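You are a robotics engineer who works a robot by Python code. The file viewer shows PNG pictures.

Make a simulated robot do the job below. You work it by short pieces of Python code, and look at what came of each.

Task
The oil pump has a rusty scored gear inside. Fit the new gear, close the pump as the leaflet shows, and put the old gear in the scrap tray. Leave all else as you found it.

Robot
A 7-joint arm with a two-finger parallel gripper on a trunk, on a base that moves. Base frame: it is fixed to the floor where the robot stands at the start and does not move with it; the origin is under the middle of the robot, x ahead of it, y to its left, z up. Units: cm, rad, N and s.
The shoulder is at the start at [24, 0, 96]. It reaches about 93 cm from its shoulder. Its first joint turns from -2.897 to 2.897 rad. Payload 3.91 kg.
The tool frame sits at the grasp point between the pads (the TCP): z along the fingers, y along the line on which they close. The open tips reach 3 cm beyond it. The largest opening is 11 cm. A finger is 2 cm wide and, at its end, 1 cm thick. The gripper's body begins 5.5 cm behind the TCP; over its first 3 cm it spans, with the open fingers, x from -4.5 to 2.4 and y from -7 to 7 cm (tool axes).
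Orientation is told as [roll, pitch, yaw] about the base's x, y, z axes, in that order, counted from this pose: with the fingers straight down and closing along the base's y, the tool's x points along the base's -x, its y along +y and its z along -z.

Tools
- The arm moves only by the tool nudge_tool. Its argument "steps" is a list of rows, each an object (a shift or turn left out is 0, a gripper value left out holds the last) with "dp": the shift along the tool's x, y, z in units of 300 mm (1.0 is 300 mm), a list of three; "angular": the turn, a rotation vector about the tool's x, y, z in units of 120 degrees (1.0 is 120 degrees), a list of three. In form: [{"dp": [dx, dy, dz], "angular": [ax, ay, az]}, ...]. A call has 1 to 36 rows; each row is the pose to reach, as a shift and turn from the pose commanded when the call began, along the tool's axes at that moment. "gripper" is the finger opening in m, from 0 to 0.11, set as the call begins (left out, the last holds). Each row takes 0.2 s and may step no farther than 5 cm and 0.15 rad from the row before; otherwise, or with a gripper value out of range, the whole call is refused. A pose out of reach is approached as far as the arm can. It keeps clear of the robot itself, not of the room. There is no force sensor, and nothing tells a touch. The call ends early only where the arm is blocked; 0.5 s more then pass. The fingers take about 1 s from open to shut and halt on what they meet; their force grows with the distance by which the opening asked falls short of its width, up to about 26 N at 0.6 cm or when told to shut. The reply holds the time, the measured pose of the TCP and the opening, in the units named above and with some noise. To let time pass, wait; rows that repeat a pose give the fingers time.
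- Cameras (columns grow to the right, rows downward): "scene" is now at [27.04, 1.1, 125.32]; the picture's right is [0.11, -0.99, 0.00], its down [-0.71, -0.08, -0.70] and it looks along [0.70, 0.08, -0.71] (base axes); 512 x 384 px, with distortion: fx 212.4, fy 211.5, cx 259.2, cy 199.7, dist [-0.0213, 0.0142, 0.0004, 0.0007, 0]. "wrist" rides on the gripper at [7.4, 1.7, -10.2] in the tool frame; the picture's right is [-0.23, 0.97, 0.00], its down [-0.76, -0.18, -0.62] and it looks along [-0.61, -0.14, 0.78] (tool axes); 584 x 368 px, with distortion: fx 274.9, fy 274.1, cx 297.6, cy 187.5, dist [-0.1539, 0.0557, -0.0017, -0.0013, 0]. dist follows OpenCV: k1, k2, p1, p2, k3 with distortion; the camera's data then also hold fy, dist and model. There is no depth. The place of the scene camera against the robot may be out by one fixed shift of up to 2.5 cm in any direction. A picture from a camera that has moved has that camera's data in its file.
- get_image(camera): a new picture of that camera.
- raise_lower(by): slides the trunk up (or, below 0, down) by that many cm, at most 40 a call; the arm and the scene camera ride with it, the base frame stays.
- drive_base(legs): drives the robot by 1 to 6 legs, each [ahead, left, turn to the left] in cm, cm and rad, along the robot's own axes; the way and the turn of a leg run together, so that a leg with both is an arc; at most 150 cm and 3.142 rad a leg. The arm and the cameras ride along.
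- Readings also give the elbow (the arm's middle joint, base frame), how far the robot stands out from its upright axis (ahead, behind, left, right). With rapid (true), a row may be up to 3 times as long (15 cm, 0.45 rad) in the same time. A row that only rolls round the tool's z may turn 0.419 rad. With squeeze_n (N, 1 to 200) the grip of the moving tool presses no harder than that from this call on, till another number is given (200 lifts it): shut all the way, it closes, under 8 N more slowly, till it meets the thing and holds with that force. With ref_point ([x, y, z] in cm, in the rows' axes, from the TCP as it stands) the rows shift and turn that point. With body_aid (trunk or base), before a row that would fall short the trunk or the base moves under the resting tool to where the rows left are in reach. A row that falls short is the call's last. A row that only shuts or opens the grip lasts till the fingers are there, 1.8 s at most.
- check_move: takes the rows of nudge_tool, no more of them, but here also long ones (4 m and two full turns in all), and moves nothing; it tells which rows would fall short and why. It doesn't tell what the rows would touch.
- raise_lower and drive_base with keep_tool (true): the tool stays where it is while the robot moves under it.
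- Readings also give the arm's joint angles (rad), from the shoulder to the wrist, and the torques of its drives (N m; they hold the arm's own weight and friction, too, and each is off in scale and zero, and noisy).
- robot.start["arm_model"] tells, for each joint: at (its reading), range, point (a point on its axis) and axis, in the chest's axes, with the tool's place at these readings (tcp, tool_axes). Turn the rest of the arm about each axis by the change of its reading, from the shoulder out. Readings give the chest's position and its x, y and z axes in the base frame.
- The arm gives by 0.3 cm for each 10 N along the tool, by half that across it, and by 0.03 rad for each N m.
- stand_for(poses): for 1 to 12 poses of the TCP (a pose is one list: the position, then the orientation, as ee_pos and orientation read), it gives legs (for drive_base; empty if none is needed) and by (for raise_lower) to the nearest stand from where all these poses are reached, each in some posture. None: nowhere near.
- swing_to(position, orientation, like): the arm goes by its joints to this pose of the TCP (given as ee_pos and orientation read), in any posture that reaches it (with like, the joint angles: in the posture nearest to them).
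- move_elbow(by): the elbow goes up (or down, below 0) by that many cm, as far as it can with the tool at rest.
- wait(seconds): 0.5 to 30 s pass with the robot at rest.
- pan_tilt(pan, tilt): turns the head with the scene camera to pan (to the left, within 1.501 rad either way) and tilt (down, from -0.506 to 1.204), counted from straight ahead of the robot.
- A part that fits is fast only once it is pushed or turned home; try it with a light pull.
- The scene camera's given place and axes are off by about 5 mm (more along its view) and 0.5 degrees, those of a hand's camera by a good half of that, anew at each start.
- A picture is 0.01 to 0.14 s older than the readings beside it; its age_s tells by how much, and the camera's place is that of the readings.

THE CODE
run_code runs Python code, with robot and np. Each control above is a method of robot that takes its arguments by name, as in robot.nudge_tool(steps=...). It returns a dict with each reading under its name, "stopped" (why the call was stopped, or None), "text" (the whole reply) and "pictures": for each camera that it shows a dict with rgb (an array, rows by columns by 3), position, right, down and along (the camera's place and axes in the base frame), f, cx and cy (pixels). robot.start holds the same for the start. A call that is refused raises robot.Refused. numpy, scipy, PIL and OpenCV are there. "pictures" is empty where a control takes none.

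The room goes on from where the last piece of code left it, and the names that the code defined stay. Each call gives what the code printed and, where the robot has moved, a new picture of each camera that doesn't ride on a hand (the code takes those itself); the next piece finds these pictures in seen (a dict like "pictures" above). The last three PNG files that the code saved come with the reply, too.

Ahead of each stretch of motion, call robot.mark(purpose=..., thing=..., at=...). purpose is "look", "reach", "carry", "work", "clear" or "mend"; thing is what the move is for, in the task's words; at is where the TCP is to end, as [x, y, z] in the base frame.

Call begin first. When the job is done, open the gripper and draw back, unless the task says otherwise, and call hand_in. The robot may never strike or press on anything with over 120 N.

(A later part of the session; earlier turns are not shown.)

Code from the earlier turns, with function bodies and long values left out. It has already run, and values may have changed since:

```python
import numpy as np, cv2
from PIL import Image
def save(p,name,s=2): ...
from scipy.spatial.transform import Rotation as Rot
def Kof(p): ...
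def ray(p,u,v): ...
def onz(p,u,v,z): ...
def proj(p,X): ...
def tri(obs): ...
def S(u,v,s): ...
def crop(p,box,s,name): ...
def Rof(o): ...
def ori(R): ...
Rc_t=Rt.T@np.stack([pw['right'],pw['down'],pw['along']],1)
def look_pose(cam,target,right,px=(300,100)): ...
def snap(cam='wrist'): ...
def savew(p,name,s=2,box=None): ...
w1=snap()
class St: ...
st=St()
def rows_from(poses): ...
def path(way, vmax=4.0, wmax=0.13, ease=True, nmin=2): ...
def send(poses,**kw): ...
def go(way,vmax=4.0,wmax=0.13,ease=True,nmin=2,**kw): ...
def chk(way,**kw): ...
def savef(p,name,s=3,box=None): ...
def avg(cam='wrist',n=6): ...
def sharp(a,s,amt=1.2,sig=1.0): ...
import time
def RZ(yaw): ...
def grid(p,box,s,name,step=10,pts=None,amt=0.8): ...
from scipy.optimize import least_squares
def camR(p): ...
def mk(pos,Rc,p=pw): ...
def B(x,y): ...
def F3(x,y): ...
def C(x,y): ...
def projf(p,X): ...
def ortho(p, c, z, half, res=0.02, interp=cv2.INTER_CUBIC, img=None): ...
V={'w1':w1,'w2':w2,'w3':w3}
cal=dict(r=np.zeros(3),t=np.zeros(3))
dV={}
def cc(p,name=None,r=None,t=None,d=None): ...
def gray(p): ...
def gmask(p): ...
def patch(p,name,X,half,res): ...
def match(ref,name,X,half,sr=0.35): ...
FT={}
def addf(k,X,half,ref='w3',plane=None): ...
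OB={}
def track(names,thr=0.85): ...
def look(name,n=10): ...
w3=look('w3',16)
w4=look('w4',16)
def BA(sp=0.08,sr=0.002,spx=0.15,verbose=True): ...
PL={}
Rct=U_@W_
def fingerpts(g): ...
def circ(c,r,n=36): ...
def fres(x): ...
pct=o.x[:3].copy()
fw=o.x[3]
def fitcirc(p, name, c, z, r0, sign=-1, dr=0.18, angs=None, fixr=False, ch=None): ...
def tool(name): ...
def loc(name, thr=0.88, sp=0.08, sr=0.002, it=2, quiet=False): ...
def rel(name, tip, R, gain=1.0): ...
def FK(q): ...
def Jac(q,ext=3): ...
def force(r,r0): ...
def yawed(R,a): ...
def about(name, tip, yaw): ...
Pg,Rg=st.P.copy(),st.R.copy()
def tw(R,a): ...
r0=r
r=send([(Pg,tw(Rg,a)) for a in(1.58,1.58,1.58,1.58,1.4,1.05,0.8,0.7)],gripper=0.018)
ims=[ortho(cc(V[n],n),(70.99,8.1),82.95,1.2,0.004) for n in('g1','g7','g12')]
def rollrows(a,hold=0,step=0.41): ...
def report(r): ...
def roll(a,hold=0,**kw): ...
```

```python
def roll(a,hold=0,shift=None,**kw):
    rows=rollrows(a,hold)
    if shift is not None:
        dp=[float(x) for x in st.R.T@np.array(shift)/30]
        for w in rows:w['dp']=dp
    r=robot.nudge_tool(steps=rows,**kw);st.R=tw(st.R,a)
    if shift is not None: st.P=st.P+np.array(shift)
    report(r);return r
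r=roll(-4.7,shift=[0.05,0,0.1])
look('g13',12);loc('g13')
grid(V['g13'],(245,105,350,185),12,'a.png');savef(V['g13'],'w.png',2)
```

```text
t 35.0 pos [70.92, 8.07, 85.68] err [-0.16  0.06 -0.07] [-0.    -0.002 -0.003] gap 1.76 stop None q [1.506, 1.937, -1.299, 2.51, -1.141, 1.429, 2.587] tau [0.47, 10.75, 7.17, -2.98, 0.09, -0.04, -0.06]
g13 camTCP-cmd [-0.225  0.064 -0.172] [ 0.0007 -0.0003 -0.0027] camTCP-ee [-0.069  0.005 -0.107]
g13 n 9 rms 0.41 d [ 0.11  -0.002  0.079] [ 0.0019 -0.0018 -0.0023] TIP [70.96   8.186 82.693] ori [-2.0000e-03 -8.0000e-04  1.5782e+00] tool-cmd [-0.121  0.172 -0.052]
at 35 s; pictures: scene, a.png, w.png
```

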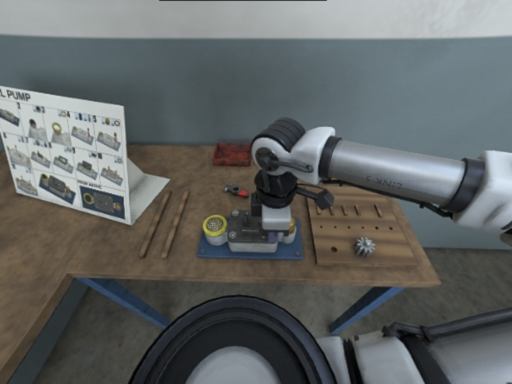

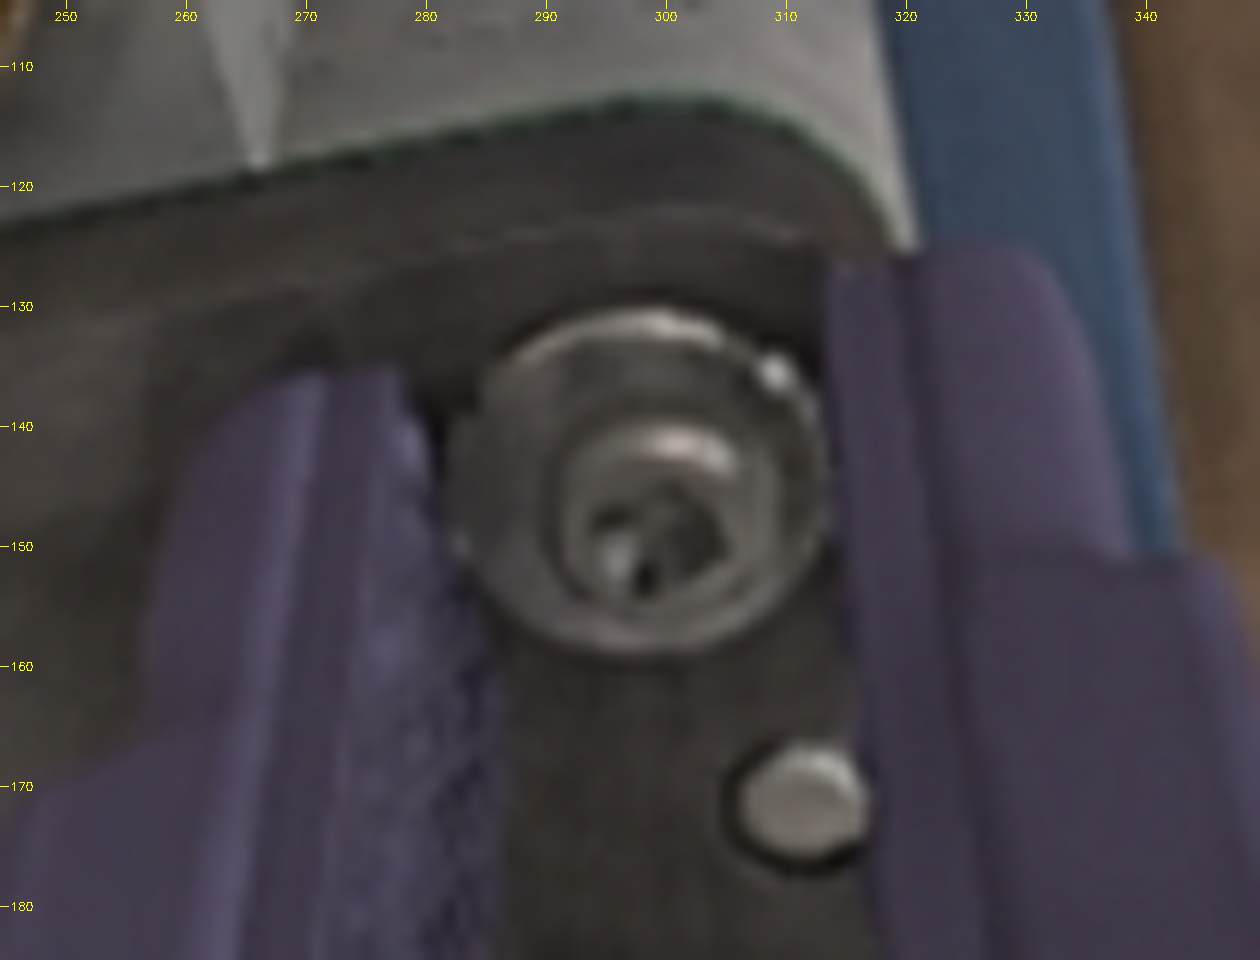

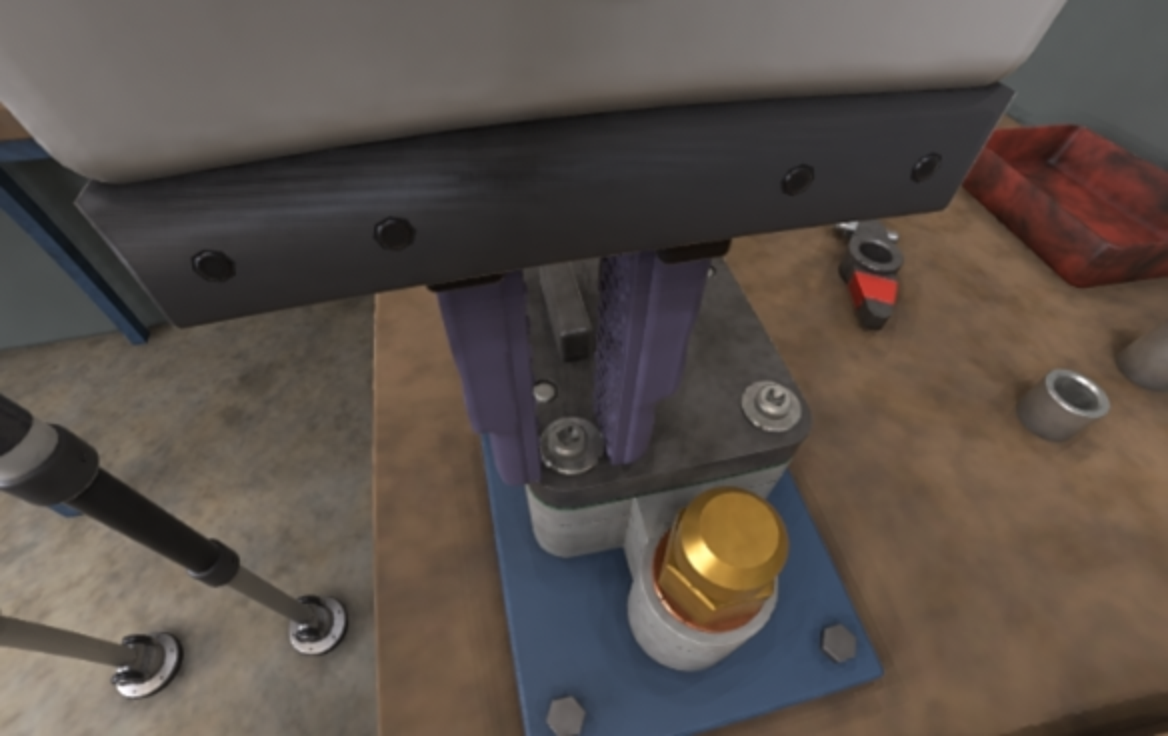

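```python
r0=send([(st.P+[0,-0.03,-0.05],st.R)]*2,gripper=0.0)
r=roll(4.7);print(force(r,r0))
look('g14',12);loc('g14')
Image.fromarray(np.hstack([grid(V[n],(275,115,325,175),12,None) for n in('g9','g14')])).save('a.png')
```

```text
t 36.0 pos [70.91, 8.07, 85.71] err [-0.17  0.09  0.01] [-0.    -0.002 -0.003] gap 0.91 stop None q [1.508, 1.937, -1.299, 2.51, -1.141, 1.429, 2.585] tau [0.1, 10.44, 6.46, -3.31, 0.02, -0.01, -0.05]
t 39.2 pos [70.95, 8.1, 85.8] err [-0.13  0.12  0.1 ] [ 0.005 -0.003  0.002] gap 0.91 stop None q [1.422, 1.672, -1.227, 2.51, -1.232, 1.684, -2.018] tau [0.52, 10.56, 5.41, -1.72, -0.01, -0.03, -0.04]
(array([-2.5, -0.5, -3.2]), array([-3.8 , -0.29, -4.93, -0.17, -0.88, -0.1 ]))
g14 camTCP-cmd [-0.251  0.12   0.033] [ 0.0035 -0.0041  0.0019] camTCP-ee [-0.126  0.002 -0.072]
g14 n 16 rms 0.26 d [ 0.072 -0.052  0.031] [ 0.0012  0.0012 -0.0031] TIP [70.983  8.087 82.773] ori [ 0.0029 -0.0028 -0.0012] tool-cmd [-0.101  0.097  0.078]
at 39 s; pictures: scene, a.png
```

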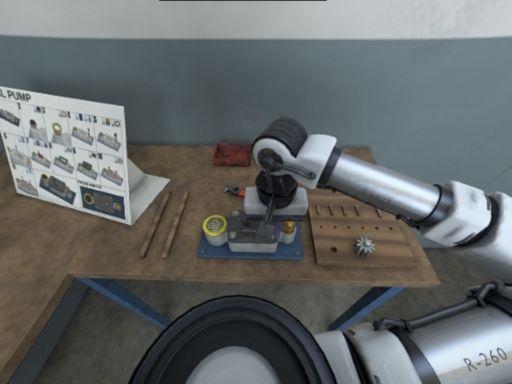

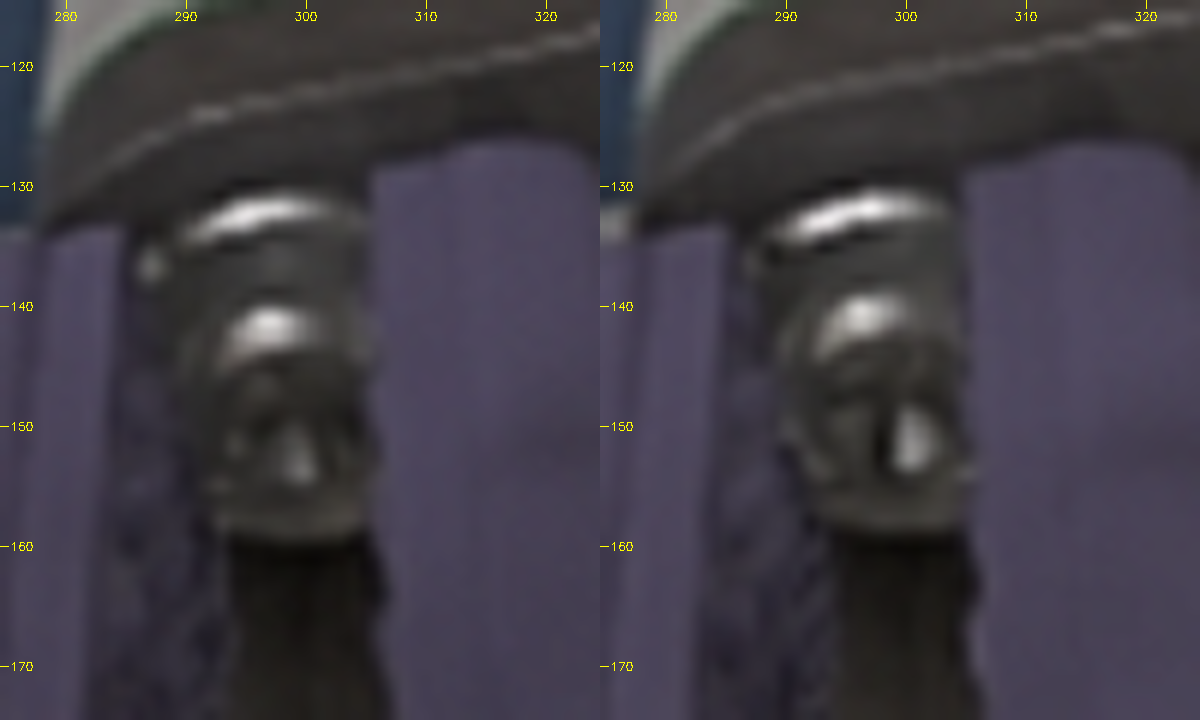

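```python
r0=r
r=go([(st.P+[0,0,0.3],st.R)],vmax=0.2,ease=False);print(force(r,r0))
look('g15',12);loc('g15')
Image.fromarray(np.hstack([grid(V[n],(275,115,325,175),12,None) for n in('g14','g15')])).save('a.png')
```

```text
t 39.7 pos [70.96, 8.1, 85.8] err [-0.12  0.12 -0.2 ] [ 0.003 -0.003  0.002] gap 0.91 stop None q [1.422, 1.672, -1.225, 2.51, -1.23, 1.686, -2.018] tau [0.42, 12.67, 8.49, -2.69, 0.1, 0.05, 0.04]
(array([-1.6, -0.6, 13.6]), array([-0.83,  1.93, 13.22, -0.91,  0.03, -0.23]))
g15 camTCP-cmd [-0.249  0.117 -0.263] [ 0.0033 -0.0033  0.0017] camTCP-ee [-0.134 -0.002 -0.068]
g15 n 15 rms 0.27 d [ 0.071 -0.07   0.023] [ 0.0015  0.0009 -0.0012] TIP [70.987  8.083 82.77 ] ori [ 0.003  -0.0023  0.0005] tool-cmd [-0.095  0.093 -0.225]
at 40 s; pictures: scene, a.png
```

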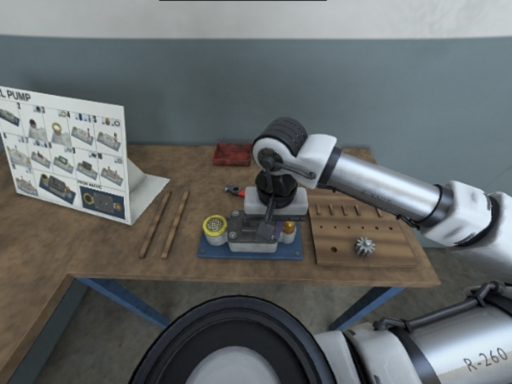

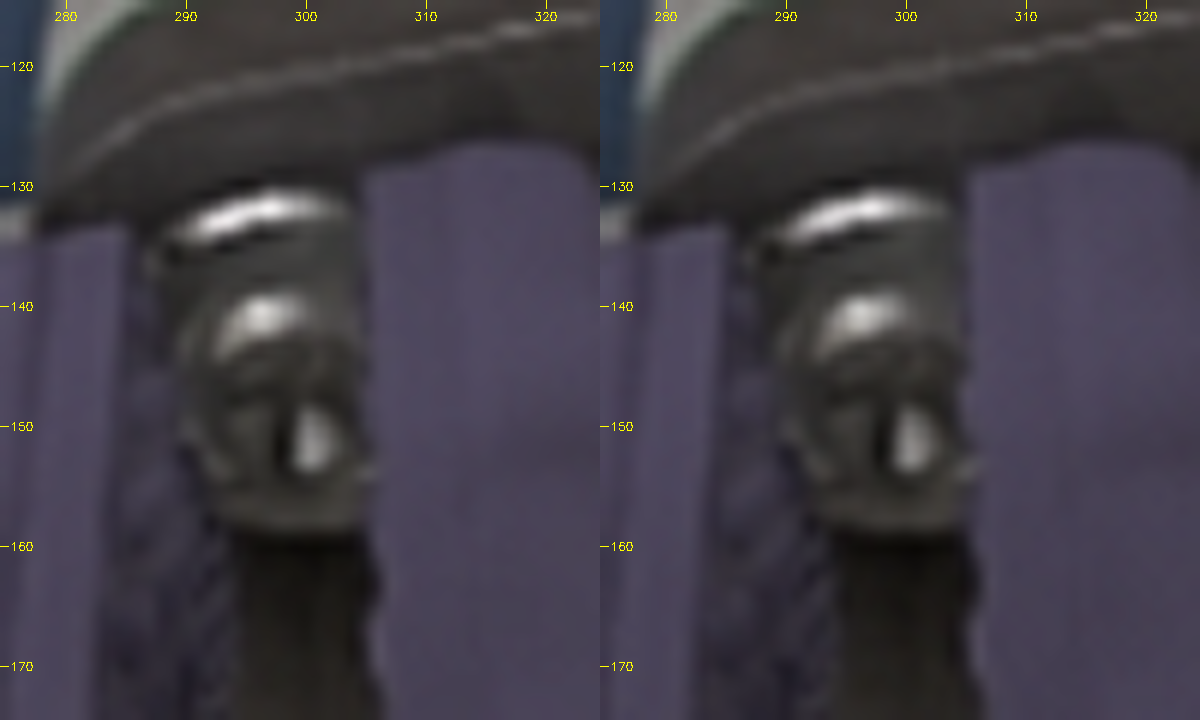

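```python
def zrows(dz,a,n=2): # extra rows after a roll: lift by dz
    return [{'dp':[float(x) for x in st.R.T@np.array([0,0,dz*(i+1)/n])/30],'angular':[0,0,float(-a/np.radians(120))]} for i in range(n)]
def roll(a,hold=0,shift=None,after=0,**kw):
    rows=rollrows(a,hold);shift=np.zeros(3) if shift is None else np.array(shift,float)
    dp=[float(x) for x in st.R.T@shift/30]
    for i,w in enumerate(rows):
        if i>=hold: w['dp']=dp
    if after:
        for f in(0.5,1): rows.append({'dp':[float(x) for x in st.R.T@(shift+[0,0,after*f])/30],'angular':rows[-1]['angular']})
    r=robot.nudge_tool(steps=rows,**kw);st.R=tw(st.R,a);st.P=st.P+shift+[0,0,after]
    report(r);return r
r=roll(0.8,shift=[0,0,-0.2])
turned=6.7
r=roll(-5.5,hold=1,shift=[0.03,-0.02,85.70-st.P[2]],gripper=0.018)
r0=r
r=roll(5.5,hold=2,shift=[0,0,0.05],after=0.3,gripper=0.0);turned+=5.5
print(force(r,r0))
look('g16',12);loc('g16')
Image.fromarray(np.hstack([grid(V[n],(275,115,325,175),12,None) for n in('g11','g16')])).save('a.png')
```

```text
t 40.9 pos [70.96, 8.1, 85.81] err [-0.12  0.12  0.01] [ 0.005 -0.001 -0.002] gap 0.91 stop None q [1.403, 1.614, -1.215, 2.51, -1.253, 1.738, -2.796] tau [-0.26, 11.6, 6.62, -2.23, -0.03, 0.12, -0.02]
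t 45.1 pos [70.96, 8.08, 85.61] err [-0.15  0.12 -0.09] [ 0.003 -0.002  0.002] gap 1.84 stop None q [1.494, 1.895, -1.29, 2.508, -1.159, 1.468, 2.597] tau [0.37, 11.4, 6.67, -3.13, 0.13, -0.06, 0.01]
t 49.6 pos [70.86, 8.05, 85.74] err [-0.25  0.09 -0.31] [ 0.009 -0.     0.004] gap 0.94 stop None q [1.395, 1.583, -1.196, 2.508, -1.253, 1.772, -2.794] tau [1.39, 13.66, 9.58, -3.92, -0.92, 0.45, -0.06]
(array([-0.2, -3.9, 11.6]), array([-0.98, -2.94,  9.36, -0.58, -0.94, -0.05]))
g16 camTCP-cmd [-0.351  0.089 -0.345] [ 0.0099 -0.      0.007 ] camTCP-ee [-0.106  0.    -0.035]
g16 n 4 rms 0.3 d [ 0.172 -0.118  0.011] [ 0.0005  0.0002 -0.0061] TIP [70.987  8.023 82.741] ori [ 0.0062 -0.006   0.801 ] tool-cmd [-0.118  0.036 -0.309]
at 50 s; pictures: scene, a.png
```

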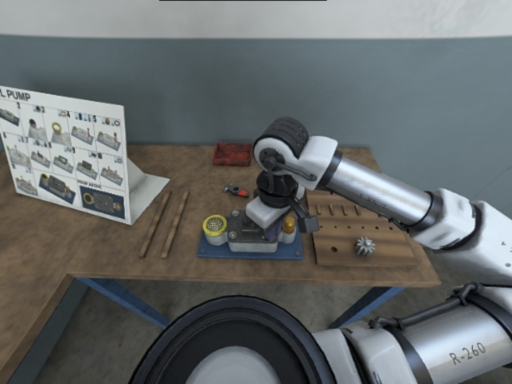

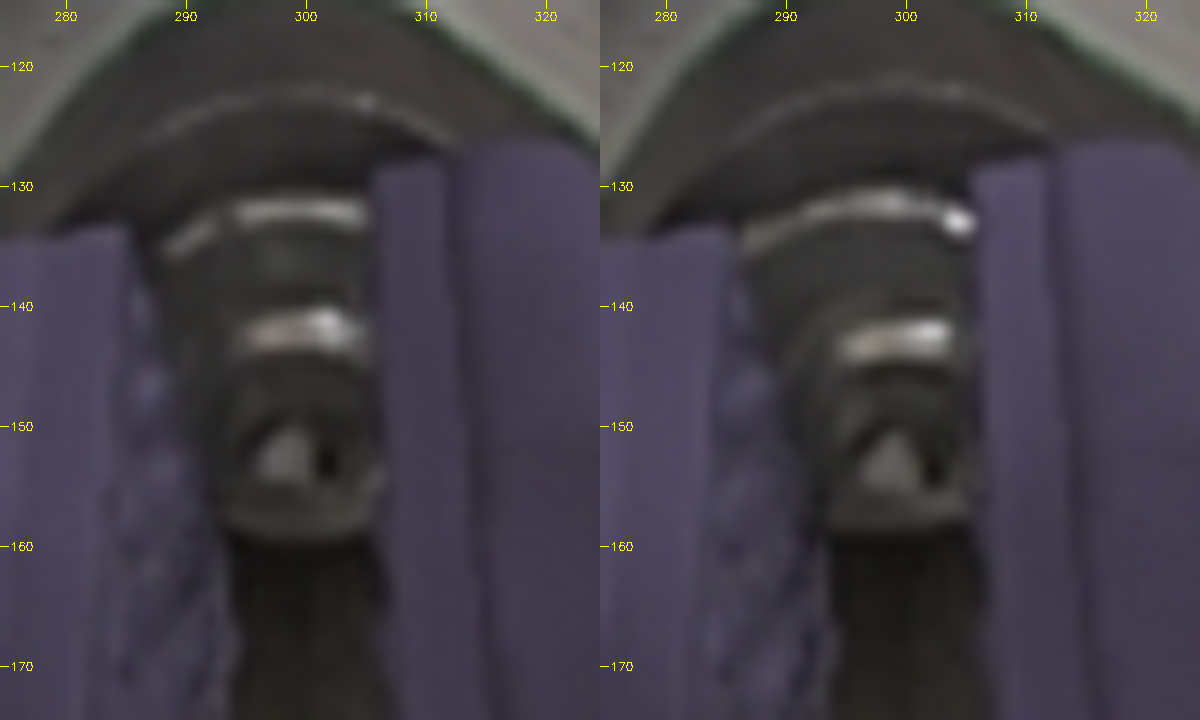

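```python
def stroke(xy,z,a=5.5,pull=0.3,gap=0.018):
    r0=roll(-a,hold=1,shift=np.array([xy[0],xy[1],z])-st.P,gripper=gap)
    r=roll(a,hold=2,shift=[0,0,0.06],after=pull,gripper=0.0)
    F=force(r,r0)[0];rise=r['ee_pos'][2]-r0['ee_pos'][2]
    print('  F',F,'rise',round(rise,2));return F[2]<6 and rise>0.28
for i in range(3):
    z=max(85.70,85.55+turned/6.283*0.1-0.1)
    free=stroke((71.08,7.98),z);turned+=5.5
    print('turned',turned)
    if free or st.last['finger_gap']<0.7: break
look('g17',12);loc('g17')
Image.fromarray(np.hstack([grid(V[n],(275,115,325,175),12,None) for n in('g16','g17')])).save('a.png')
```

```text
t 53.9 pos [71.0, 8.1, 85.5] err [-0.08  0.12 -0.2 ] [ 0.005  0.002 -0.   ] gap 1.73 stop None q [1.503, 1.92, -1.3, 2.51, -1.148, 1.442, 2.59] tau [0.76, 11.14, 7.07, -2.95, -0.09, -0.11, 0.02]
t 58.3 pos [70.88, 8.0, 85.7] err [-0.2   0.02 -0.36] [0.005 0.003 0.005] gap 0.94 stop None q [1.398, 1.604, -1.206, 2.508, -1.25, 1.754, -2.8] tau [0.89, 13.37, 10.25, -3.53, -0.2, 0.58, -0.02]
  F [-2.5 -1.8 14.2] rise 0.2
turned 17.7
t 62.4 pos [71.04, 7.97, 85.53] err [-0.04 -0.01 -0.2 ] [-0.    -0.003 -0.002] gap 1.75 stop None q [1.513, 1.944, -1.3, 2.512, -1.141, 1.421, 2.58] tau [0.21, 10.41, 6.56, -2.95, -0.04, -0.05, -0.09]
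t 67.0 pos [70.82, 8.09, 85.69] err [-0.26  0.11 -0.4 ] [-0.     0.002  0.003] gap 0.96 stop None q [1.403, 1.627, -1.208, 2.508, -1.241, 1.74, -2.8] tau [0.05, 12.95, 9.83, -4.09, -0.47, -0.31, 0.02]
  F [ 0.1 -0.6 13.7] rise 0.16
turned 23.2
t 71.1 pos [70.85, 8.12, 85.67] err [-0.23  0.14 -0.15] [ 0.001 -0.002 -0.   ] gap 1.77 stop None q [1.503, 1.913, -1.293, 2.512, -1.15, 1.449, 2.592] tau [0.1, 10.03, 7.21, -3.2, 0.1, 0.07, -0.04]
t 75.7 pos [71.0, 8.12, 85.87] err [-0.08  0.14 -0.31] [0.    0.003 0.005] gap 0.97 stop None q [1.386, 1.592, -1.194, 2.505, -1.246, 1.777, -2.787] tau [0.1, 13.24, 9.23, -3.57, -0.4, -0.21, -0.04]
  F [-0.7 -1.5 10.2] rise 0.2
turned 28.7
g17 camTCP-cmd [-0.175  0.201 -0.276] [0.0022 0.003  0.0021] camTCP-ee [-0.095  0.061  0.033]
g17 n 4 rms 0.26 d [ 0.08  -0.192 -0.061] [-0.0009  0.001  -0.004 ] TIP [71.016  8.05  82.855] ori [0.0026 0.0032 0.798 ] tool-cmd [-0.052  0.072 -0.324]
at 76 s; pictures: scene, a.png
```

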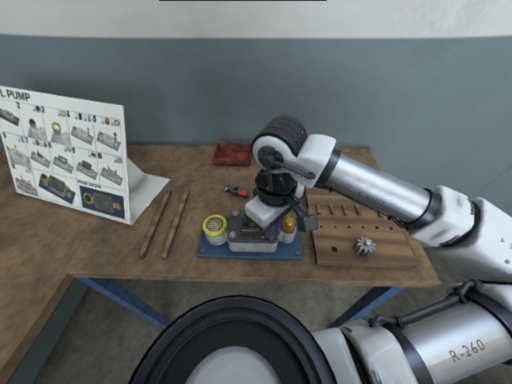

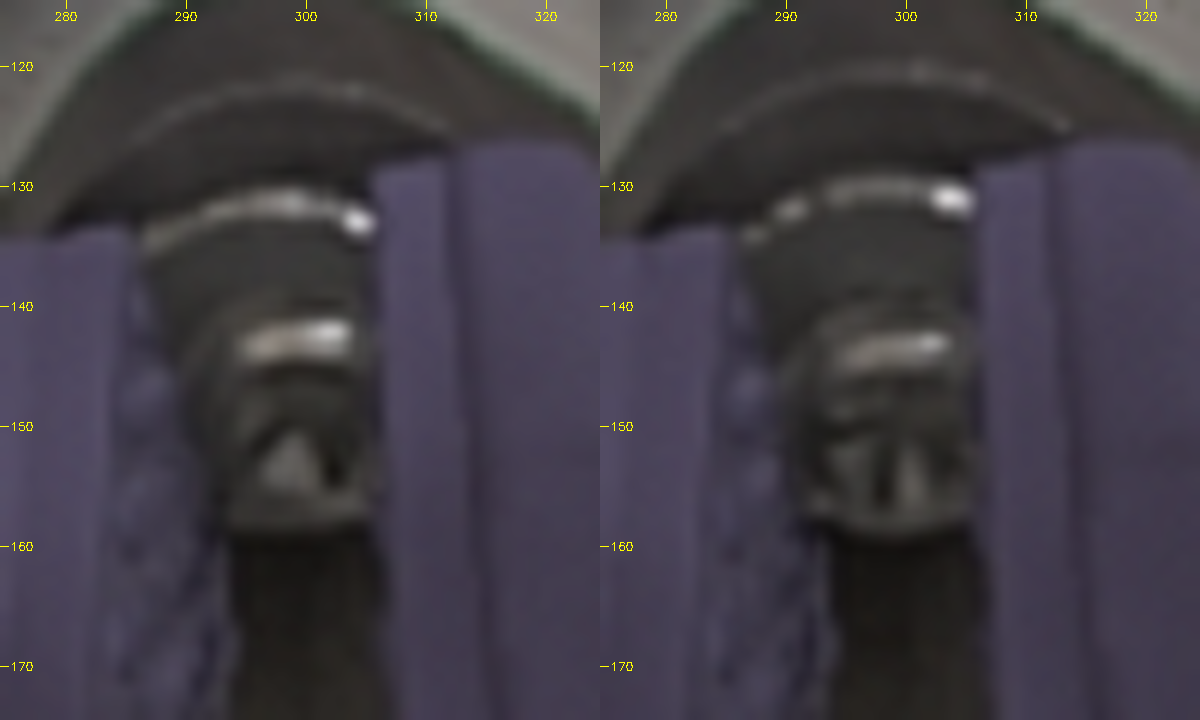

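```python
for i in range(3):
    z=max(85.70,85.55+turned/6.283*0.09-0.05)
    free=stroke((71.08,7.98),z);turned+=5.5
    print('turned',turned)
    if free or st.last['finger_gap']<0.7: break
look('g18',12);loc('g18')
Image.fromarray(np.hstack([grid(V[n],(275,115,325,175),12,None) for n in('g17','g18')])).save('a.png')
```

```text
t 80.0 pos [71.08, 7.92, 85.85] err [ 0.   -0.06 -0.06] [ 0.001 -0.004 -0.002] gap 1.74 stop None q [1.511, 1.936, -1.292, 2.508, -1.136, 1.433, 2.581] tau [0.03, 10.95, 6.62, -3.08, -0.01, -0.09, -0.02]
t 84.7 pos [70.87, 8.04, 86.16] err [-0.21  0.06 -0.11] [ 0.005 -0.002  0.004] gap 0.96 stop None q [1.393, 1.602, -1.19, 2.506, -1.243, 1.766, -2.793] tau [-0.33, 12.51, 7.42, -2.26, 0.12, 0.07, 0.06]
  F [-3.1  0.1  5.4] rise 0.31
turned 34.2
g18 camTCP-cmd [-0.18   0.093 -0.064] [ 0.003  -0.0019  0.0057] camTCP-ee [0.03  0.033 0.047]
g18 n 4 rms 0.27 d [ 0.048 -0.092 -0.019] [ 0.0005  0.0014 -0.0051] TIP [70.993  8.056 83.206] ori [ 0.0009 -0.0015  0.8006] tool-cmd [-0.088  0.071 -0.065]
at 85 s; pictures: scene, a.png
```

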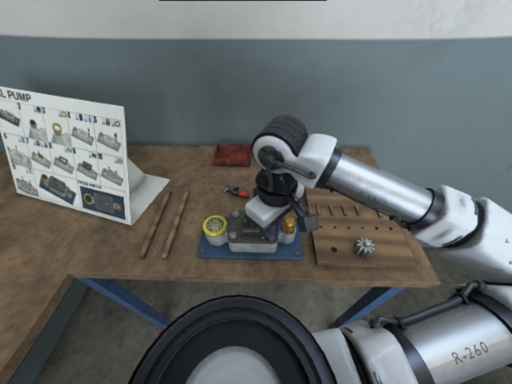

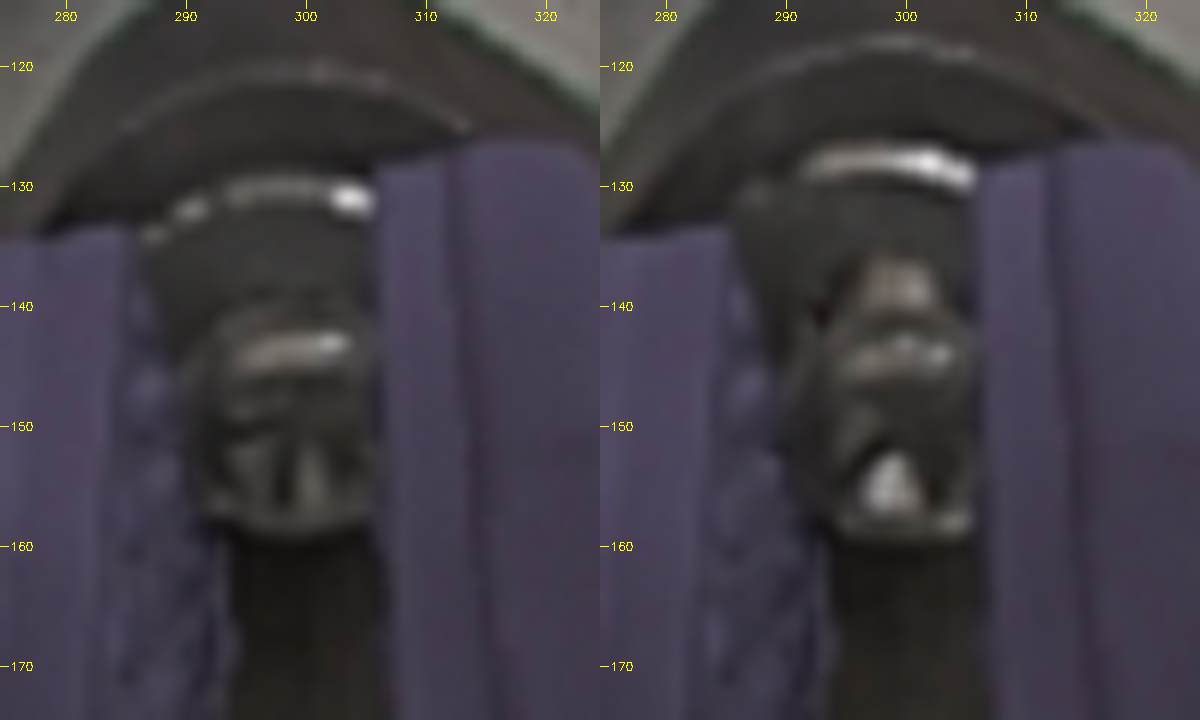

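```python
robot.mark(purpose='carry',thing='cover screw',at=[77.0,-5.1,83.5])
r0=st.last
r=go([(st.P+[-0.03,0,2.6],st.R)],vmax=0.9);print(force(r,r0))
look('g19',12);loc('g19')
grid(V['g19'],(255,95,345,175),12,'a.png')
```

```text
t 85.9 pos [70.85, 7.97, 88.93] err [-0.2  -0.01  0.06] [ 0.003 -0.003  0.004] gap 0.96 stop None q [1.382, 1.634, -1.114, 2.471, -1.168, 1.794, -2.793] tau [-0.21, 12.19, 7.08, -2.84, 0.07, 0.04, 0.04]
(array([ 1.6, -0.4, -1.6]), array([ 1.87, -0.96, -0.81,  0.27,  0.37,  0.04]))
g19 camTCP-cmd [-0.17   0.134  0.084] [ 0.004  -0.0024  0.0043] camTCP-ee [0.03  0.144 0.025]
g19 n 6 rms 0.64 d [ 0.069 -0.201 -0.003] [-0.0003  0.     -0.0009] TIP [70.997  8.006 85.975] ori [-3.000e-04 -2.900e-03  8.034e-01] tool-cmd [-0.06   0.02   0.104]
at 86 s; pictures: scene, a.png
```

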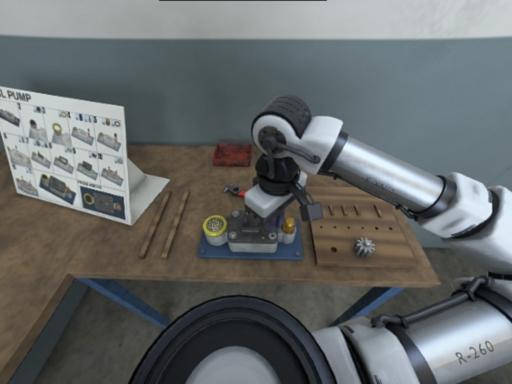

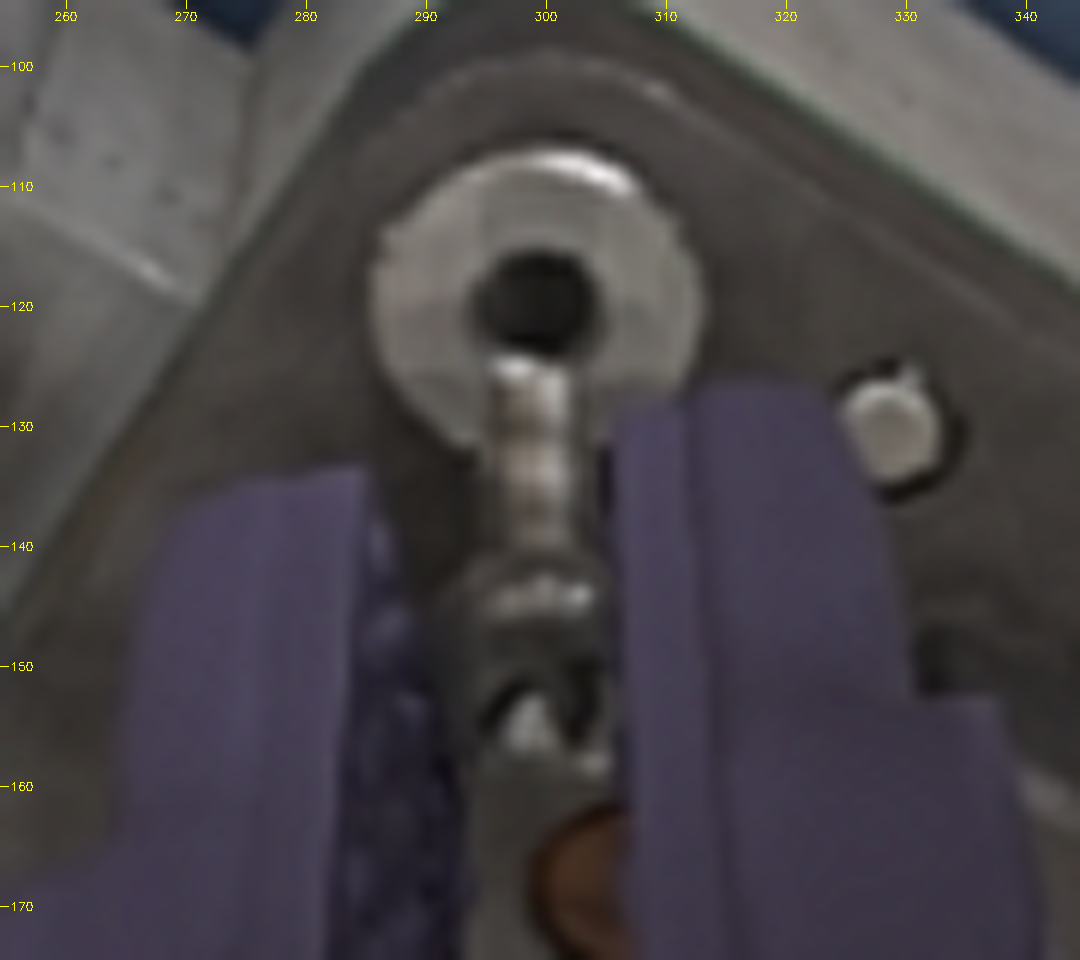

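```python
BOX=[((69.6,78.6),(6.6,18.6),(76,82.15)),((71,77.3),(18.5,25.6),(76,82.6)),((72.2,76),(1.5,6.7),(76,85)),((71.6,72.8),(10.8,15.2),(82,83.5)),((73.4,75),(13.5,15.1),(82,85.6)),
     ((68,80.3),(0.2,26.6),(75,76.5)),((66.9,91.6),(-27.5,-2.6),(75,77.2)),((68,72.8),(-15.8,-11),(77,81.3)),((86.5,92.5),(13.5,22.5),(75,78)),((92.5,95.5),(7,10.2),(75,78.7)),((101.5,105.5),(8,11.5),(75,79.5)),
     ((67.5,90.5),(32.5,34.8),(75,76.8)),((67.5,90.5),(38,40.5),(75,76.8)),((101,116),(13,28),(75,79.5))]
def visible(C,X,half):
    g=np.linspace(-half,half,5);P=np.array([[X[0]+a,X[1]+b,X[2]+0.03] for a in g for b in g]);D=C-P
    for b in BOX:
        b=np.array(b)
        if b[2,1]<X[2]+0.06: continue
        t0=(b[:,0]-P)/(D+1e-9);t1=(b[:,1]-P)/(D+1e-9)
        a=np.minimum(t0,t1).max(1);c=np.maximum(t0,t1).min(1)
        if ((c>np.maximum(a,0))&(a<1)).any(): return False
    return True
def patch(p,name,X,half,res):
    if 'g' not in p: p['g']=gray(p);p['m']=1-gmask(p)
    if p.get('mv')!=2: p['m']=1-gmask(p);p['lg']=np.log(p['g']+12);p['mv']=2
    q=cc(p,name);dd=np.array(X)-q['position']
    if dd@q['along']/np.linalg.norm(dd)<0.55 or -dd[2]/np.linalg.norm(dd)<0.42: return None
    m=ortho(q,X,X[2],half,half/6,cv2.INTER_LINEAR,p['m'])
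    if m.min()<0.99: return None
    return ortho(q,X,X[2],half,res,cv2.INTER_CUBIC,p['lg'])
def match(ref,name,X,half,sr=0.3,vis=True):
    res=max(0.02,half/30)
    if vis and not visible(V[name]['position'],X,half+0.1): return None
    b=patch(V[name],name,X,half+sr,res)
    if b is None: return None
    a=patch(V[ref],ref,X,half,res)
    if a is None: return None
    px=[np.linalg.norm(V[k]['position']-X)/275/res for k in(ref,name)]
    s=max(px)*0.9
    sa,sb=[np.sqrt(max(s*s-(0.7*x)**2,0.3)) for x in px]
    a=cv2.GaussianBlur(a,(0,0),sa);b=cv2.GaussianBlur(b,(0,0),sb)
    # remove a plane from the template, so that shading does not count
    yy,xx=np.mgrid[:a.shape[0],:a.shape[1]];A=np.stack([np.ones(a.size),xx.ravel()-xx.mean(),yy.ravel()-yy.mean()],1);A/=np.linalg.norm(A,axis=0)
    a=(a.ravel()-A@(A.T@a.ravel())).reshape(a.shape).astype(np.float32)
    b=(b-b.mean()).astype(np.float32)
    cor=lambda t:cv2.matchTemplate(b,np.ascontiguousarray(t,dtype=np.float32),cv2.TM_CCORR).astype(float)
    var=cv2.matchTemplate(b*b,np.ones_like(a),cv2.TM_CCORR)-sum(cor(A[:,i].reshape(a.shape))**2 for i in range(3))
    n=cor(a)/np.sqrt(np.maximum(var,1e-9))/np.linalg.norm(a)
    i,j=np.unravel_index(n.argmax(),n.shape)
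    if min(i,j)<1 or i>=n.shape[0]-1 or j>=n.shape[1]-1: return None
    g=np.array([n[i+1,j]-n[i-1,j],n[i,j+1]-n[i,j-1]])/2
    hxy=(n[i+1,j+1]+n[i-1,j-1]-n[i+1,j-1]-n[i-1,j+1])/4
    H=np.array([[n[i+1,j]+n[i-1,j]-2*n[i,j],hxy],[hxy,n[i,j+1]+n[i,j-1]-2*n[i,j]]])
    ev=np.linalg.eigvalsh(-H)
    if ev[0]<=0 or ev[1]/ev[0]>6: return None
    d=-np.linalg.solve(H,g);c=(n.shape[0]-1)/2
    Y=np.array([X[0]-(i+d[0]-c)*res,X[1]-(j+d[1]-c)*res,X[2]])
    return projf(cc(V[name],name),Y),n[i,j]
def track(names,thr=0.85,keys=None,sr=0.35):
    for k in (keys or list(FT)):
        f=FT[k]
        if f.get('dead'): continue
        X=onz(cc(V[f['ref']],f['ref']),*f['uv'],f['X'][2])
        for n in names:
            OB.pop((k,n),None)
            if n==f['ref']: continue
            m=match(f['ref'],n,X,f['half'],sr=sr)
            if m and m[1]>thr: OB[(k,n)]=m
def bestref(X,half,cands):
    best=None
    for n in cands:
        if visible(V[n]['position'],X,half+0.1) and patch(V[n],n,X,half+0.05,0.1) is not None:
            d=V[n]['position']-X;sc=np.linalg.norm(d)**2/d[2]
            if best is None or sc<best[0]:best=(sc,n)
    return best and best[1]
for k in list(FT):
    if k[0] in 'tc': FT.pop(k)
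OB={k:v for k,v in OB.items() if k[0] in FT}
refs=['w3','w4','g7','g13','g19']
for x in [65.6]+list(np.arange(68,101,2.4)):
    for y in np.arange(-27,46,2.4):
        X=np.array([x,y,PL['t']]);h=1.0 if x<66 else 1.2
        n=bestref(X,h,refs)
        if n: addf(f't{x:.1f}_{y:.1f}',X,h,n,'t')
for x,y in[(72,16.2),(74,16.6),(75.6,12.4),(77.2,11.8),(77.2,10.2),(74,8.0),(75.6,9.2),(70.7,12),(70.7,13.5),(70.7,15),(75.7,14.9),(72.7,9.3)]:
    X=np.array([x,y,PL['c']]);n=bestref(X,.65,refs)
    if n: addf(f'c{x}_{y}',X,0.65,n,'c')
addf('boltBR',onz(cc(V['g13'],'g13'),583-(838/2-.25),367-(642/2-.25),77.2),0.62,'g13')
addf('boltBL',onz(cc(w1,'w1'),*B(1148,493),77.2),0.62,'w1')
for k in('boltFL','boltFR','boltBR','boltBL'):FT[k]['X'][2]=77.2;FT[k]['plane']='bo'
use=['w1','w3','w4','g1','g2','g4','g6','g7','g9','g10','g12','g13','g14','g16','g18','g19']
OB={}
t0=time.time();track(use,0.9);print(len(FT),len(OB),time.time()-t0)
def BA(names,sp=0.08,sr=0.0025,spx=0.2,iters=8,verbose=True,free_t=True):
    keys=[k for k in FT if FT[k]['ref'] in names and any((k,n) in OB for n in names)]
    planes=sorted({FT[k]['plane'] for k in keys if FT[k]['plane']})
    nv,nk=len(names),len(keys);oX=6+6*nv;oP=oX+3*nk
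    x=np.r_[cal['r'],cal['t'],np.concatenate([dV.get(n,np.zeros(6)) for n in names]),np.concatenate([FT[k]['X'] for k in keys]),[np.median([FT[k]['X'][2] for k in keys if FT[k]['plane']==p]) for p in planes]]
    per={n:np.array([i for i,k in enumerate(keys) if (k,n) in OB or FT[k]['ref']==n],int) for n in names}
    uv={n:np.array([OB[(keys[i],n)][0] if FT[keys[i]]['ref']!=n else FT[keys[i]]['uv'] for i in per[n]]).reshape(-1,2) for n in names}
    wt={n:np.array([0.6 if keys[i][0] in 'tc' else 1. for i in per[n]]) for n in names}
    pr=np.zeros(len(x));pr[:3]=1/0.004**2;pr[3:6]=1/(0.25 if free_t else 1e-4)**2;pr[6:oX]=np.tile([1/sp**2]*3+[1/sr**2]*3,nv)
    for it in range(iters):
        H=np.diag(pr);g=pr*x;E={}
        for i,k in enumerate(keys):
            if FT[k]['plane']:
                a,b=oX+3*i+2,oP+planes.index(FT[k]['plane']);w=1/0.01**2;e=x[a]-x[b]
                H[a,a]+=w;H[b,b]+=w;H[a,b]-=w;H[b,a]-=w;g[a]+=w*e;g[b]-=w*e
            else: H[oX+3*i+2,oX+3*i+2]+=1e-1
        X=x[oX:oP].reshape(-1,3)
        for j,n in enumerate(names):
            if not len(per[n]): continue
            idx=np.r_[0:6,6+6*j:12+6*j];v=x[idx];Xn=X[per[n]]
            fun=lambda v,Xn:projf(cc(V[n],None,v[:3],v[3:6],v[6:]),Xn)
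            u0=fun(v,Xn);e=u0-uv[n];E[n]=e
            Jv=np.stack([(fun(v+1e-5*np.eye(12)[a],Xn)-u0)/1e-5 for a in range(12)],-1);Jx=np.stack([(fun(v,Xn+1e-5*np.eye(3)[a])-u0)/1e-5 for a in range(3)],-1)
            z=np.linalg.norm(e,axis=1)*wt[n]/spx;w=(wt[n]/spx)**2/(1+(z/(6 if it<2 else 2))**2)
            for m,i in enumerate(per[n]):
                J=np.hstack([Jv[m],Jx[m]]);ii=np.r_[idx,oX+3*i:oX+3*i+3];H[np.ix_(ii,ii)]+=w[m]*J.T@J;g[ii]+=w[m]*J.T@e[m]
        x=x-np.linalg.solve(H,g)
    sd=np.sqrt(np.diag(np.linalg.inv(H)))
    cal['r'],cal['t']=x[:3].copy(),x[3:6].copy()
    for j,n in enumerate(names): dV[n]=x[6+6*j:12+6*j].copy()
    for i,k in enumerate(keys): FT[k]['X']=x[oX+3*i:oX+3*i+3].copy();FT[k]['ok']=True
    PL.update(dict(zip(planes,x[oP:])))
    if verbose:
        print('rot',cal['r'].round(4),sd[:3].round(4),'t',cal['t'].round(3),sd[3:6].round(3),dict(zip(planes,x[oP:].round(3))),sd[oP:].round(3))
        print([(n,len(e),float(np.median(np.linalg.norm(e,axis=1)).round(2))) for n,e in E.items()])
BA(use,free_t=False);track(use,0.9);BA(use,free_t=True)
for k,f in FT.items():
    if k[0] not in 'tc': print(k,f['X'].round(3),sum((k,n) in OB for n in use))
```

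```text
98 335 7.7916553020477295
rot [-0.0051 -0.0026  0.0017] [0.0012 0.0018 0.0023] t [-0. -0. -0.] [0. 0. 0.] {'b': np.float64(77.571), 'bo': np.float64(77.444), 'c': np.float64(82.359), 't': np.float64(76.005)} [0.08  0.073 0.056 0.074]
[('w1', 38, 0.16), ('w3', 35, 0.12), ('w4', 19, 0.09), ('g1', 19, 0.09), ('g2', 19, 0.09), ('g4', 29, 0.05), ('g6', 19, 0.08), ('g7', 12, 0.19), ('g9', 19, 0.08), ('g10', 32, 0.06), ('g12', 18, 0.07), ('g13', 27, 0.12), ('g14', 20, 0.1), ('g16', 27, 0.08), ('g18', 29, 0.06), ('g19', 40, 0.07)]
rot [-0.0057 -0.0013  0.0003] [0.0012 0.0022 0.0026] t [-0.055 -0.127 -0.09 ] [0.053 0.161 0.198] {'b': np.float64(77.459), 'bo': np.float64(77.297), 'c': np.float64(82.259), 't': np.float64(75.878)} [0.265 0.264 0.258 0.264]
[('w1', 38, 0.16), ('w3', 34, 0.11), ('w4', 19, 0.09), ('g1', 19, 0.08), ('g2', 19, 0.09), ('g4', 30, 0.06), ('g6', 19, 0.08), ('g7', 12, 0.18), ('g9', 19, 0.08), ('g10', 32, 0.06), ('g12', 18, 0.08), ('g13', 27, 0.1), ('g14', 20, 0.1), ('g16', 28, 0.07), ('g18', 29, 0.07), ('g19', 40, 0.06)]
dowF [70.73  10.189 82.072] 0
dowB [77.642 14.376 82.052] 0
idler [74.193 10.747 81.7  ] 0
boltFL [69.575 24.969 77.2  ] 0
boltFR [69.336  1.883 77.297] 13
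h0 [76.85  -4.999 77.459] 12
h1 [76.788 -8.56  77.46 ] 13
h2 [ 76.766 -12.185  77.459] 8
h3 [ 76.727 -15.762  77.459] 8
h4 [ 76.691 -19.341  77.459] 8
h5 [ 76.639 -22.926  77.458] 8
big [70.294 -6.887 77.459] 9
red [88.843 16.278 77.539] 0
rock [90.318 18.645 77.672] 0
boltBR [78.488  1.962 77.2  ] 0
boltBL [78.666 24.788 77.2  ] 0
at 86 s; pictures: none, as the robot has not moved
```

```python
for k in('dowF','dowB','idler'): FT[k]['X'][2]=82.2
FT['red']['dead']=FT['rock']['dead']=True
addf('boltFL',onz(cc(w4,'w4'),*F3(168,985),77.3),0.6,'w4','bo')
for k in('boltBR','boltBL'): FT[k]['X'][2]=77.3
track(use,0.9);BA(use)
def refit_fingers():
    global Rct,pct,fw
    Rct=Rc_t@Rot.from_rotvec(cal['r']).as_matrix();U_,_,W_=np.linalg.svd(Rct);Rct=U_@W_
    o=least_squares(fres,[7.4,1.7,-10.2,1,0]);pct=o.x[:3].copy();fw=o.x[3];print('pct',o.x.round(3),'BA says',(np.array([7.4,1.7,-10.2])+Rc_t@cal['t']).round(3))
refit_fingers()
for k,f in FT.items():
    if k[0] not in 'tc': print(k,f['X'].round(3),sum((k,n) in OB for n in use))
for n in use:
    P,R=tool(n);print(n,(P+3*R[:,2]).round(3),(P-V[n]['ee']).round(2) if 'ee' in V[n] else '')
for k in('h0','h1','h2','h3','h4','big'):
    for n in('w4','g19'):
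        if k in('h0','h1') or n=='w4': print(k,n,fitcirc(V[n],n,FT[k]['X'],PL['b'],0.3 if k!='big' else 0.65,sign=1,dr=0.15))
ct=mk(pct,Rct)
for L in(1.8,2.0,2.2,2.4): print(L,projf(ct,[[0.2,0,3+L],[0,0.25,3+L],[0,-.25,3+L]]).round(1).tolist())
print([projf(ct,[[0.48,0,z],[-0.48,0,z],[0,0,z]]).round(1).tolist() for z in(3,2.8,2.5)])
```

```text
rot [-0.0058 -0.0012  0.0002] [0.0011 0.0022 0.0026] t [-0.063 -0.127 -0.09 ] [0.052 0.161 0.198] {'b': np.float64(77.452), 'bo': np.float64(77.296), 'c': np.float64(82.256), 't': np.float64(75.87)} [0.263 0.261 0.257 0.262]
[('w1', 40, 0.17), ('w3', 36, 0.11), ('w4', 20, 0.1), ('g1', 20, 0.07), ('g2', 20, 0.08), ('g4', 30, 0.07), ('g6', 20, 0.09), ('g7', 12, 0.19), ('g9', 20, 0.08), ('g10', 32, 0.06), ('g12', 19, 0.08), ('g13', 27, 0.09), ('g14', 21, 0.1), ('g16', 28, 0.08), ('g18', 30, 0.06), ('g19', 41, 0.07)]
pct [  7.514   1.689 -10.159   0.967   0.065] BA says [  7.566   1.674 -10.192]
dowF [70.585 10.166 82.144] 1
dowB [77.642 14.376 82.2  ] 0
idler [74.193 10.747 82.2  ] 0
boltFL [69.488 24.836 77.296] 9
boltFR [69.341  1.875 77.295] 13
h0 [76.862 -5.011 77.452] 12
h1 [76.799 -8.574 77.453] 13
h2 [ 76.78  -12.201  77.452] 8
h3 [ 76.742 -15.779  77.452] 8
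h4 [ 76.708 -19.36   77.452] 8
h5 [ 76.656 -22.947  77.451] 8
big [70.302 -6.902 77.452] 9
red [88.843 16.278 77.539] 0
rock [90.318 18.645 77.672] 0
boltBR [78.488  1.962 77.3  ] 0
boltBL [78.666 24.788 77.3  ] 0
w1 [66.575 24.28  98.352] 
w3 [73.258 12.5   88.588] [-0.15  0.01  0.13]
w4 [70.762  8.073 83.919] [-0.04 -0.02  0.02]
g1 [70.839  8.04  82.69 ] [-0.06  0.05  0.02]
g2 [70.827  8.094 82.68 ] [-0.1  -0.02  0.06]
g4 [70.788  7.99  82.879] [-0.06 -0.07  0.02]
g6 [70.716  8.076 83.25 ] [-0.19  0.03 -0.  ]
g7 [70.802  8.092 82.573] [-0.16  0.   -0.08]
g9 [70.807  8.099 82.639] [-0.1  -0.03  0.11]
g10 [70.817  8.034 82.666] [-0.11 -0.08  0.12]
g12 [70.778  8.089 82.525] [-0.11  0.08  0.02]
g13 [70.876  8.04  82.674] [-0.05 -0.03 -0.01]
g14 [70.835  8.097 82.799] [-0.13 -0.01 -0.  ]
g16 [70.811  8.033 82.767] [-0.05 -0.04  0.03]
g18 [70.808  8.06  83.241] [-0.07  0.01  0.08]
g19 [70.892  8.007 85.921] [ 0.04  0.03 -0.01]
h0 w4 (array([76.86548286, -4.98558356]), np.float64(0.23219627498701043), np.float64(0.023672046156487728))
h0 g19 (array([76.86460081, -4.97477134]), np.float64(0.27848765240128737), np.float64(0.015836963205582533))
h1 w4 (array([76.84162573, -8.59381707]), np.float64(0.22124187800507739), np.float64(0.01544388735659552))
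h1 g19 (array([76.84062092, -8.58558952]), np.float64(0.2954676023220349), np.float64(0.012299577865616751))
h2 w4 (array([ 76.79231262, -12.1674079 ]), np.float64(0.2402531471079404), np.float64(0.020725921469653186))
h3 w4 (array([ 76.73050034, -15.76304577]), np.float64(0.2250889931689805), np.float64(0.01599126541626364))
h4 w4 (array([ 76.77306687, -19.37173043]), np.float64(0.3399628045135247), np.float64(0.01988636344939193))
big w4 (array([70.34980072, -6.93817551]), np.float64(0.6895595686568818), np.float64(0.014763189308983904))
1.8 [[298.2, 128.6], [303.0, 130.7], [294.9, 132.4]]
2.0 [[298.2, 127.1], [303.0, 129.2], [295.0, 130.9]]
2.2 [[298.2, 125.7], [302.9, 127.7], [295.0, 129.4]]
2.4 [[298.2, 124.2], [302.9, 126.3], [295.0, 127.9]]
[[[297.1, 139.2], [301.0, 153.9], [299.1, 146.6]], [[297.1, 141.0], [301.0, 155.8], [299.1, 148.5]], [[297.1, 143.8], [301.1, 158.7], [299.1, 151.4]]]
at 86 s; pictures: none, as the robot has not moved
```

```python
def flow(pts,R=None,vmax=4.2,wmax=0.14,rot=(0.0,1.0),acc=1.6,v0=0.8,v1=0.5,it=3):
    # rounded path through/near pts; the turn is spread over the part rot of the way
    R=st.R if R is None else R
    Q=[st.P]+[np.array(p,float) for p in pts]
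    for _ in range(it):
        if len(Q)<3: break
        N=[Q[0]]
        for i,(a,b) in enumerate(zip(Q,Q[1:])):
            if i>0:N.append(.75*a+.25*b)
            if i<len(Q)-2:N.append(.25*a+.75*b)
        Q=N+[Q[-1]]
    Q=np.array(Q);s=np.r_[0,np.cumsum(np.linalg.norm(np.diff(Q,axis=0),axis=1))];T=max(s[-1],1e-6)
    rv=Rot.from_matrix(st.R.T@R).as_rotvec();ang=np.linalg.norm(rv)
    vcap=min(vmax,wmax*T*(rot[1]-rot[0])/ang) if ang>1e-6 else vmax
    for n in range(2,200):
        i=np.arange(n);v=np.minimum(np.minimum(v0+acc*i,v1+acc*(n-1-i)),vcap)
        if v.sum()>=T:break
    x=np.cumsum(v)/v.sum()*T
    return [(np.array([np.interp(a,s,Q[:,k]) for k in range(3)]),st.R@Rot.from_rotvec(rv*np.clip((a/T-rot[0])/(rot[1]-rot[0]),0,1)).as_matrix()) for a in x]
OFF=np.array([-0.2,0.07,-0.05])  # mapped tool - commanded, typical
Rlev=lambda yaw:Rot.from_rotvec([-0.003,0.001,0]).as_matrix()@RZ(yaw)
def tcp(tip): return np.array(tip,float)+[0,0,3]-OFF
h=FT['h0']['X']
T=tcp([h[0]-0.07,h[1],80.45])
ps_=flow([st.P+[0,-0.5,3.2],[74.5,-1.5,92.2],T+[0,0,5],T],Rlev(0));print(len(ps_),robot.check_move(steps=rows_from(ps_))['text'])
print(np.array([p for p,_ in ps_]).round(1))
print(tri([(cc(V['g13'],'g13'),583-(737/2-.25),367-(532/2-.25)),(cc(V['g4'],'g4'),583-(753/2-.25),367-(410/2-.25)),(cc(w3,'w3'),191.5,147)]))
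```

```text
9 every row is in reach
[[71.   7.9 89.6]
 [71.3  7.  91.4]
 [72.4  3.9 92.1]
 [73.7  0.7 92. ]
 [75.1 -2.2 91.1]
 [76.5 -4.4 88.9]
 [77.  -5.1 85.8]
 [77.  -5.1 83.9]
 [77.  -5.1 83.5]]
(array([73.89434705,  4.11314308, 84.04248657]), [array([-0.1,  0.4]), array([-1.1,  0.5]), array([ 0.2, -0.8])])
at 86 s; pictures: scene
```

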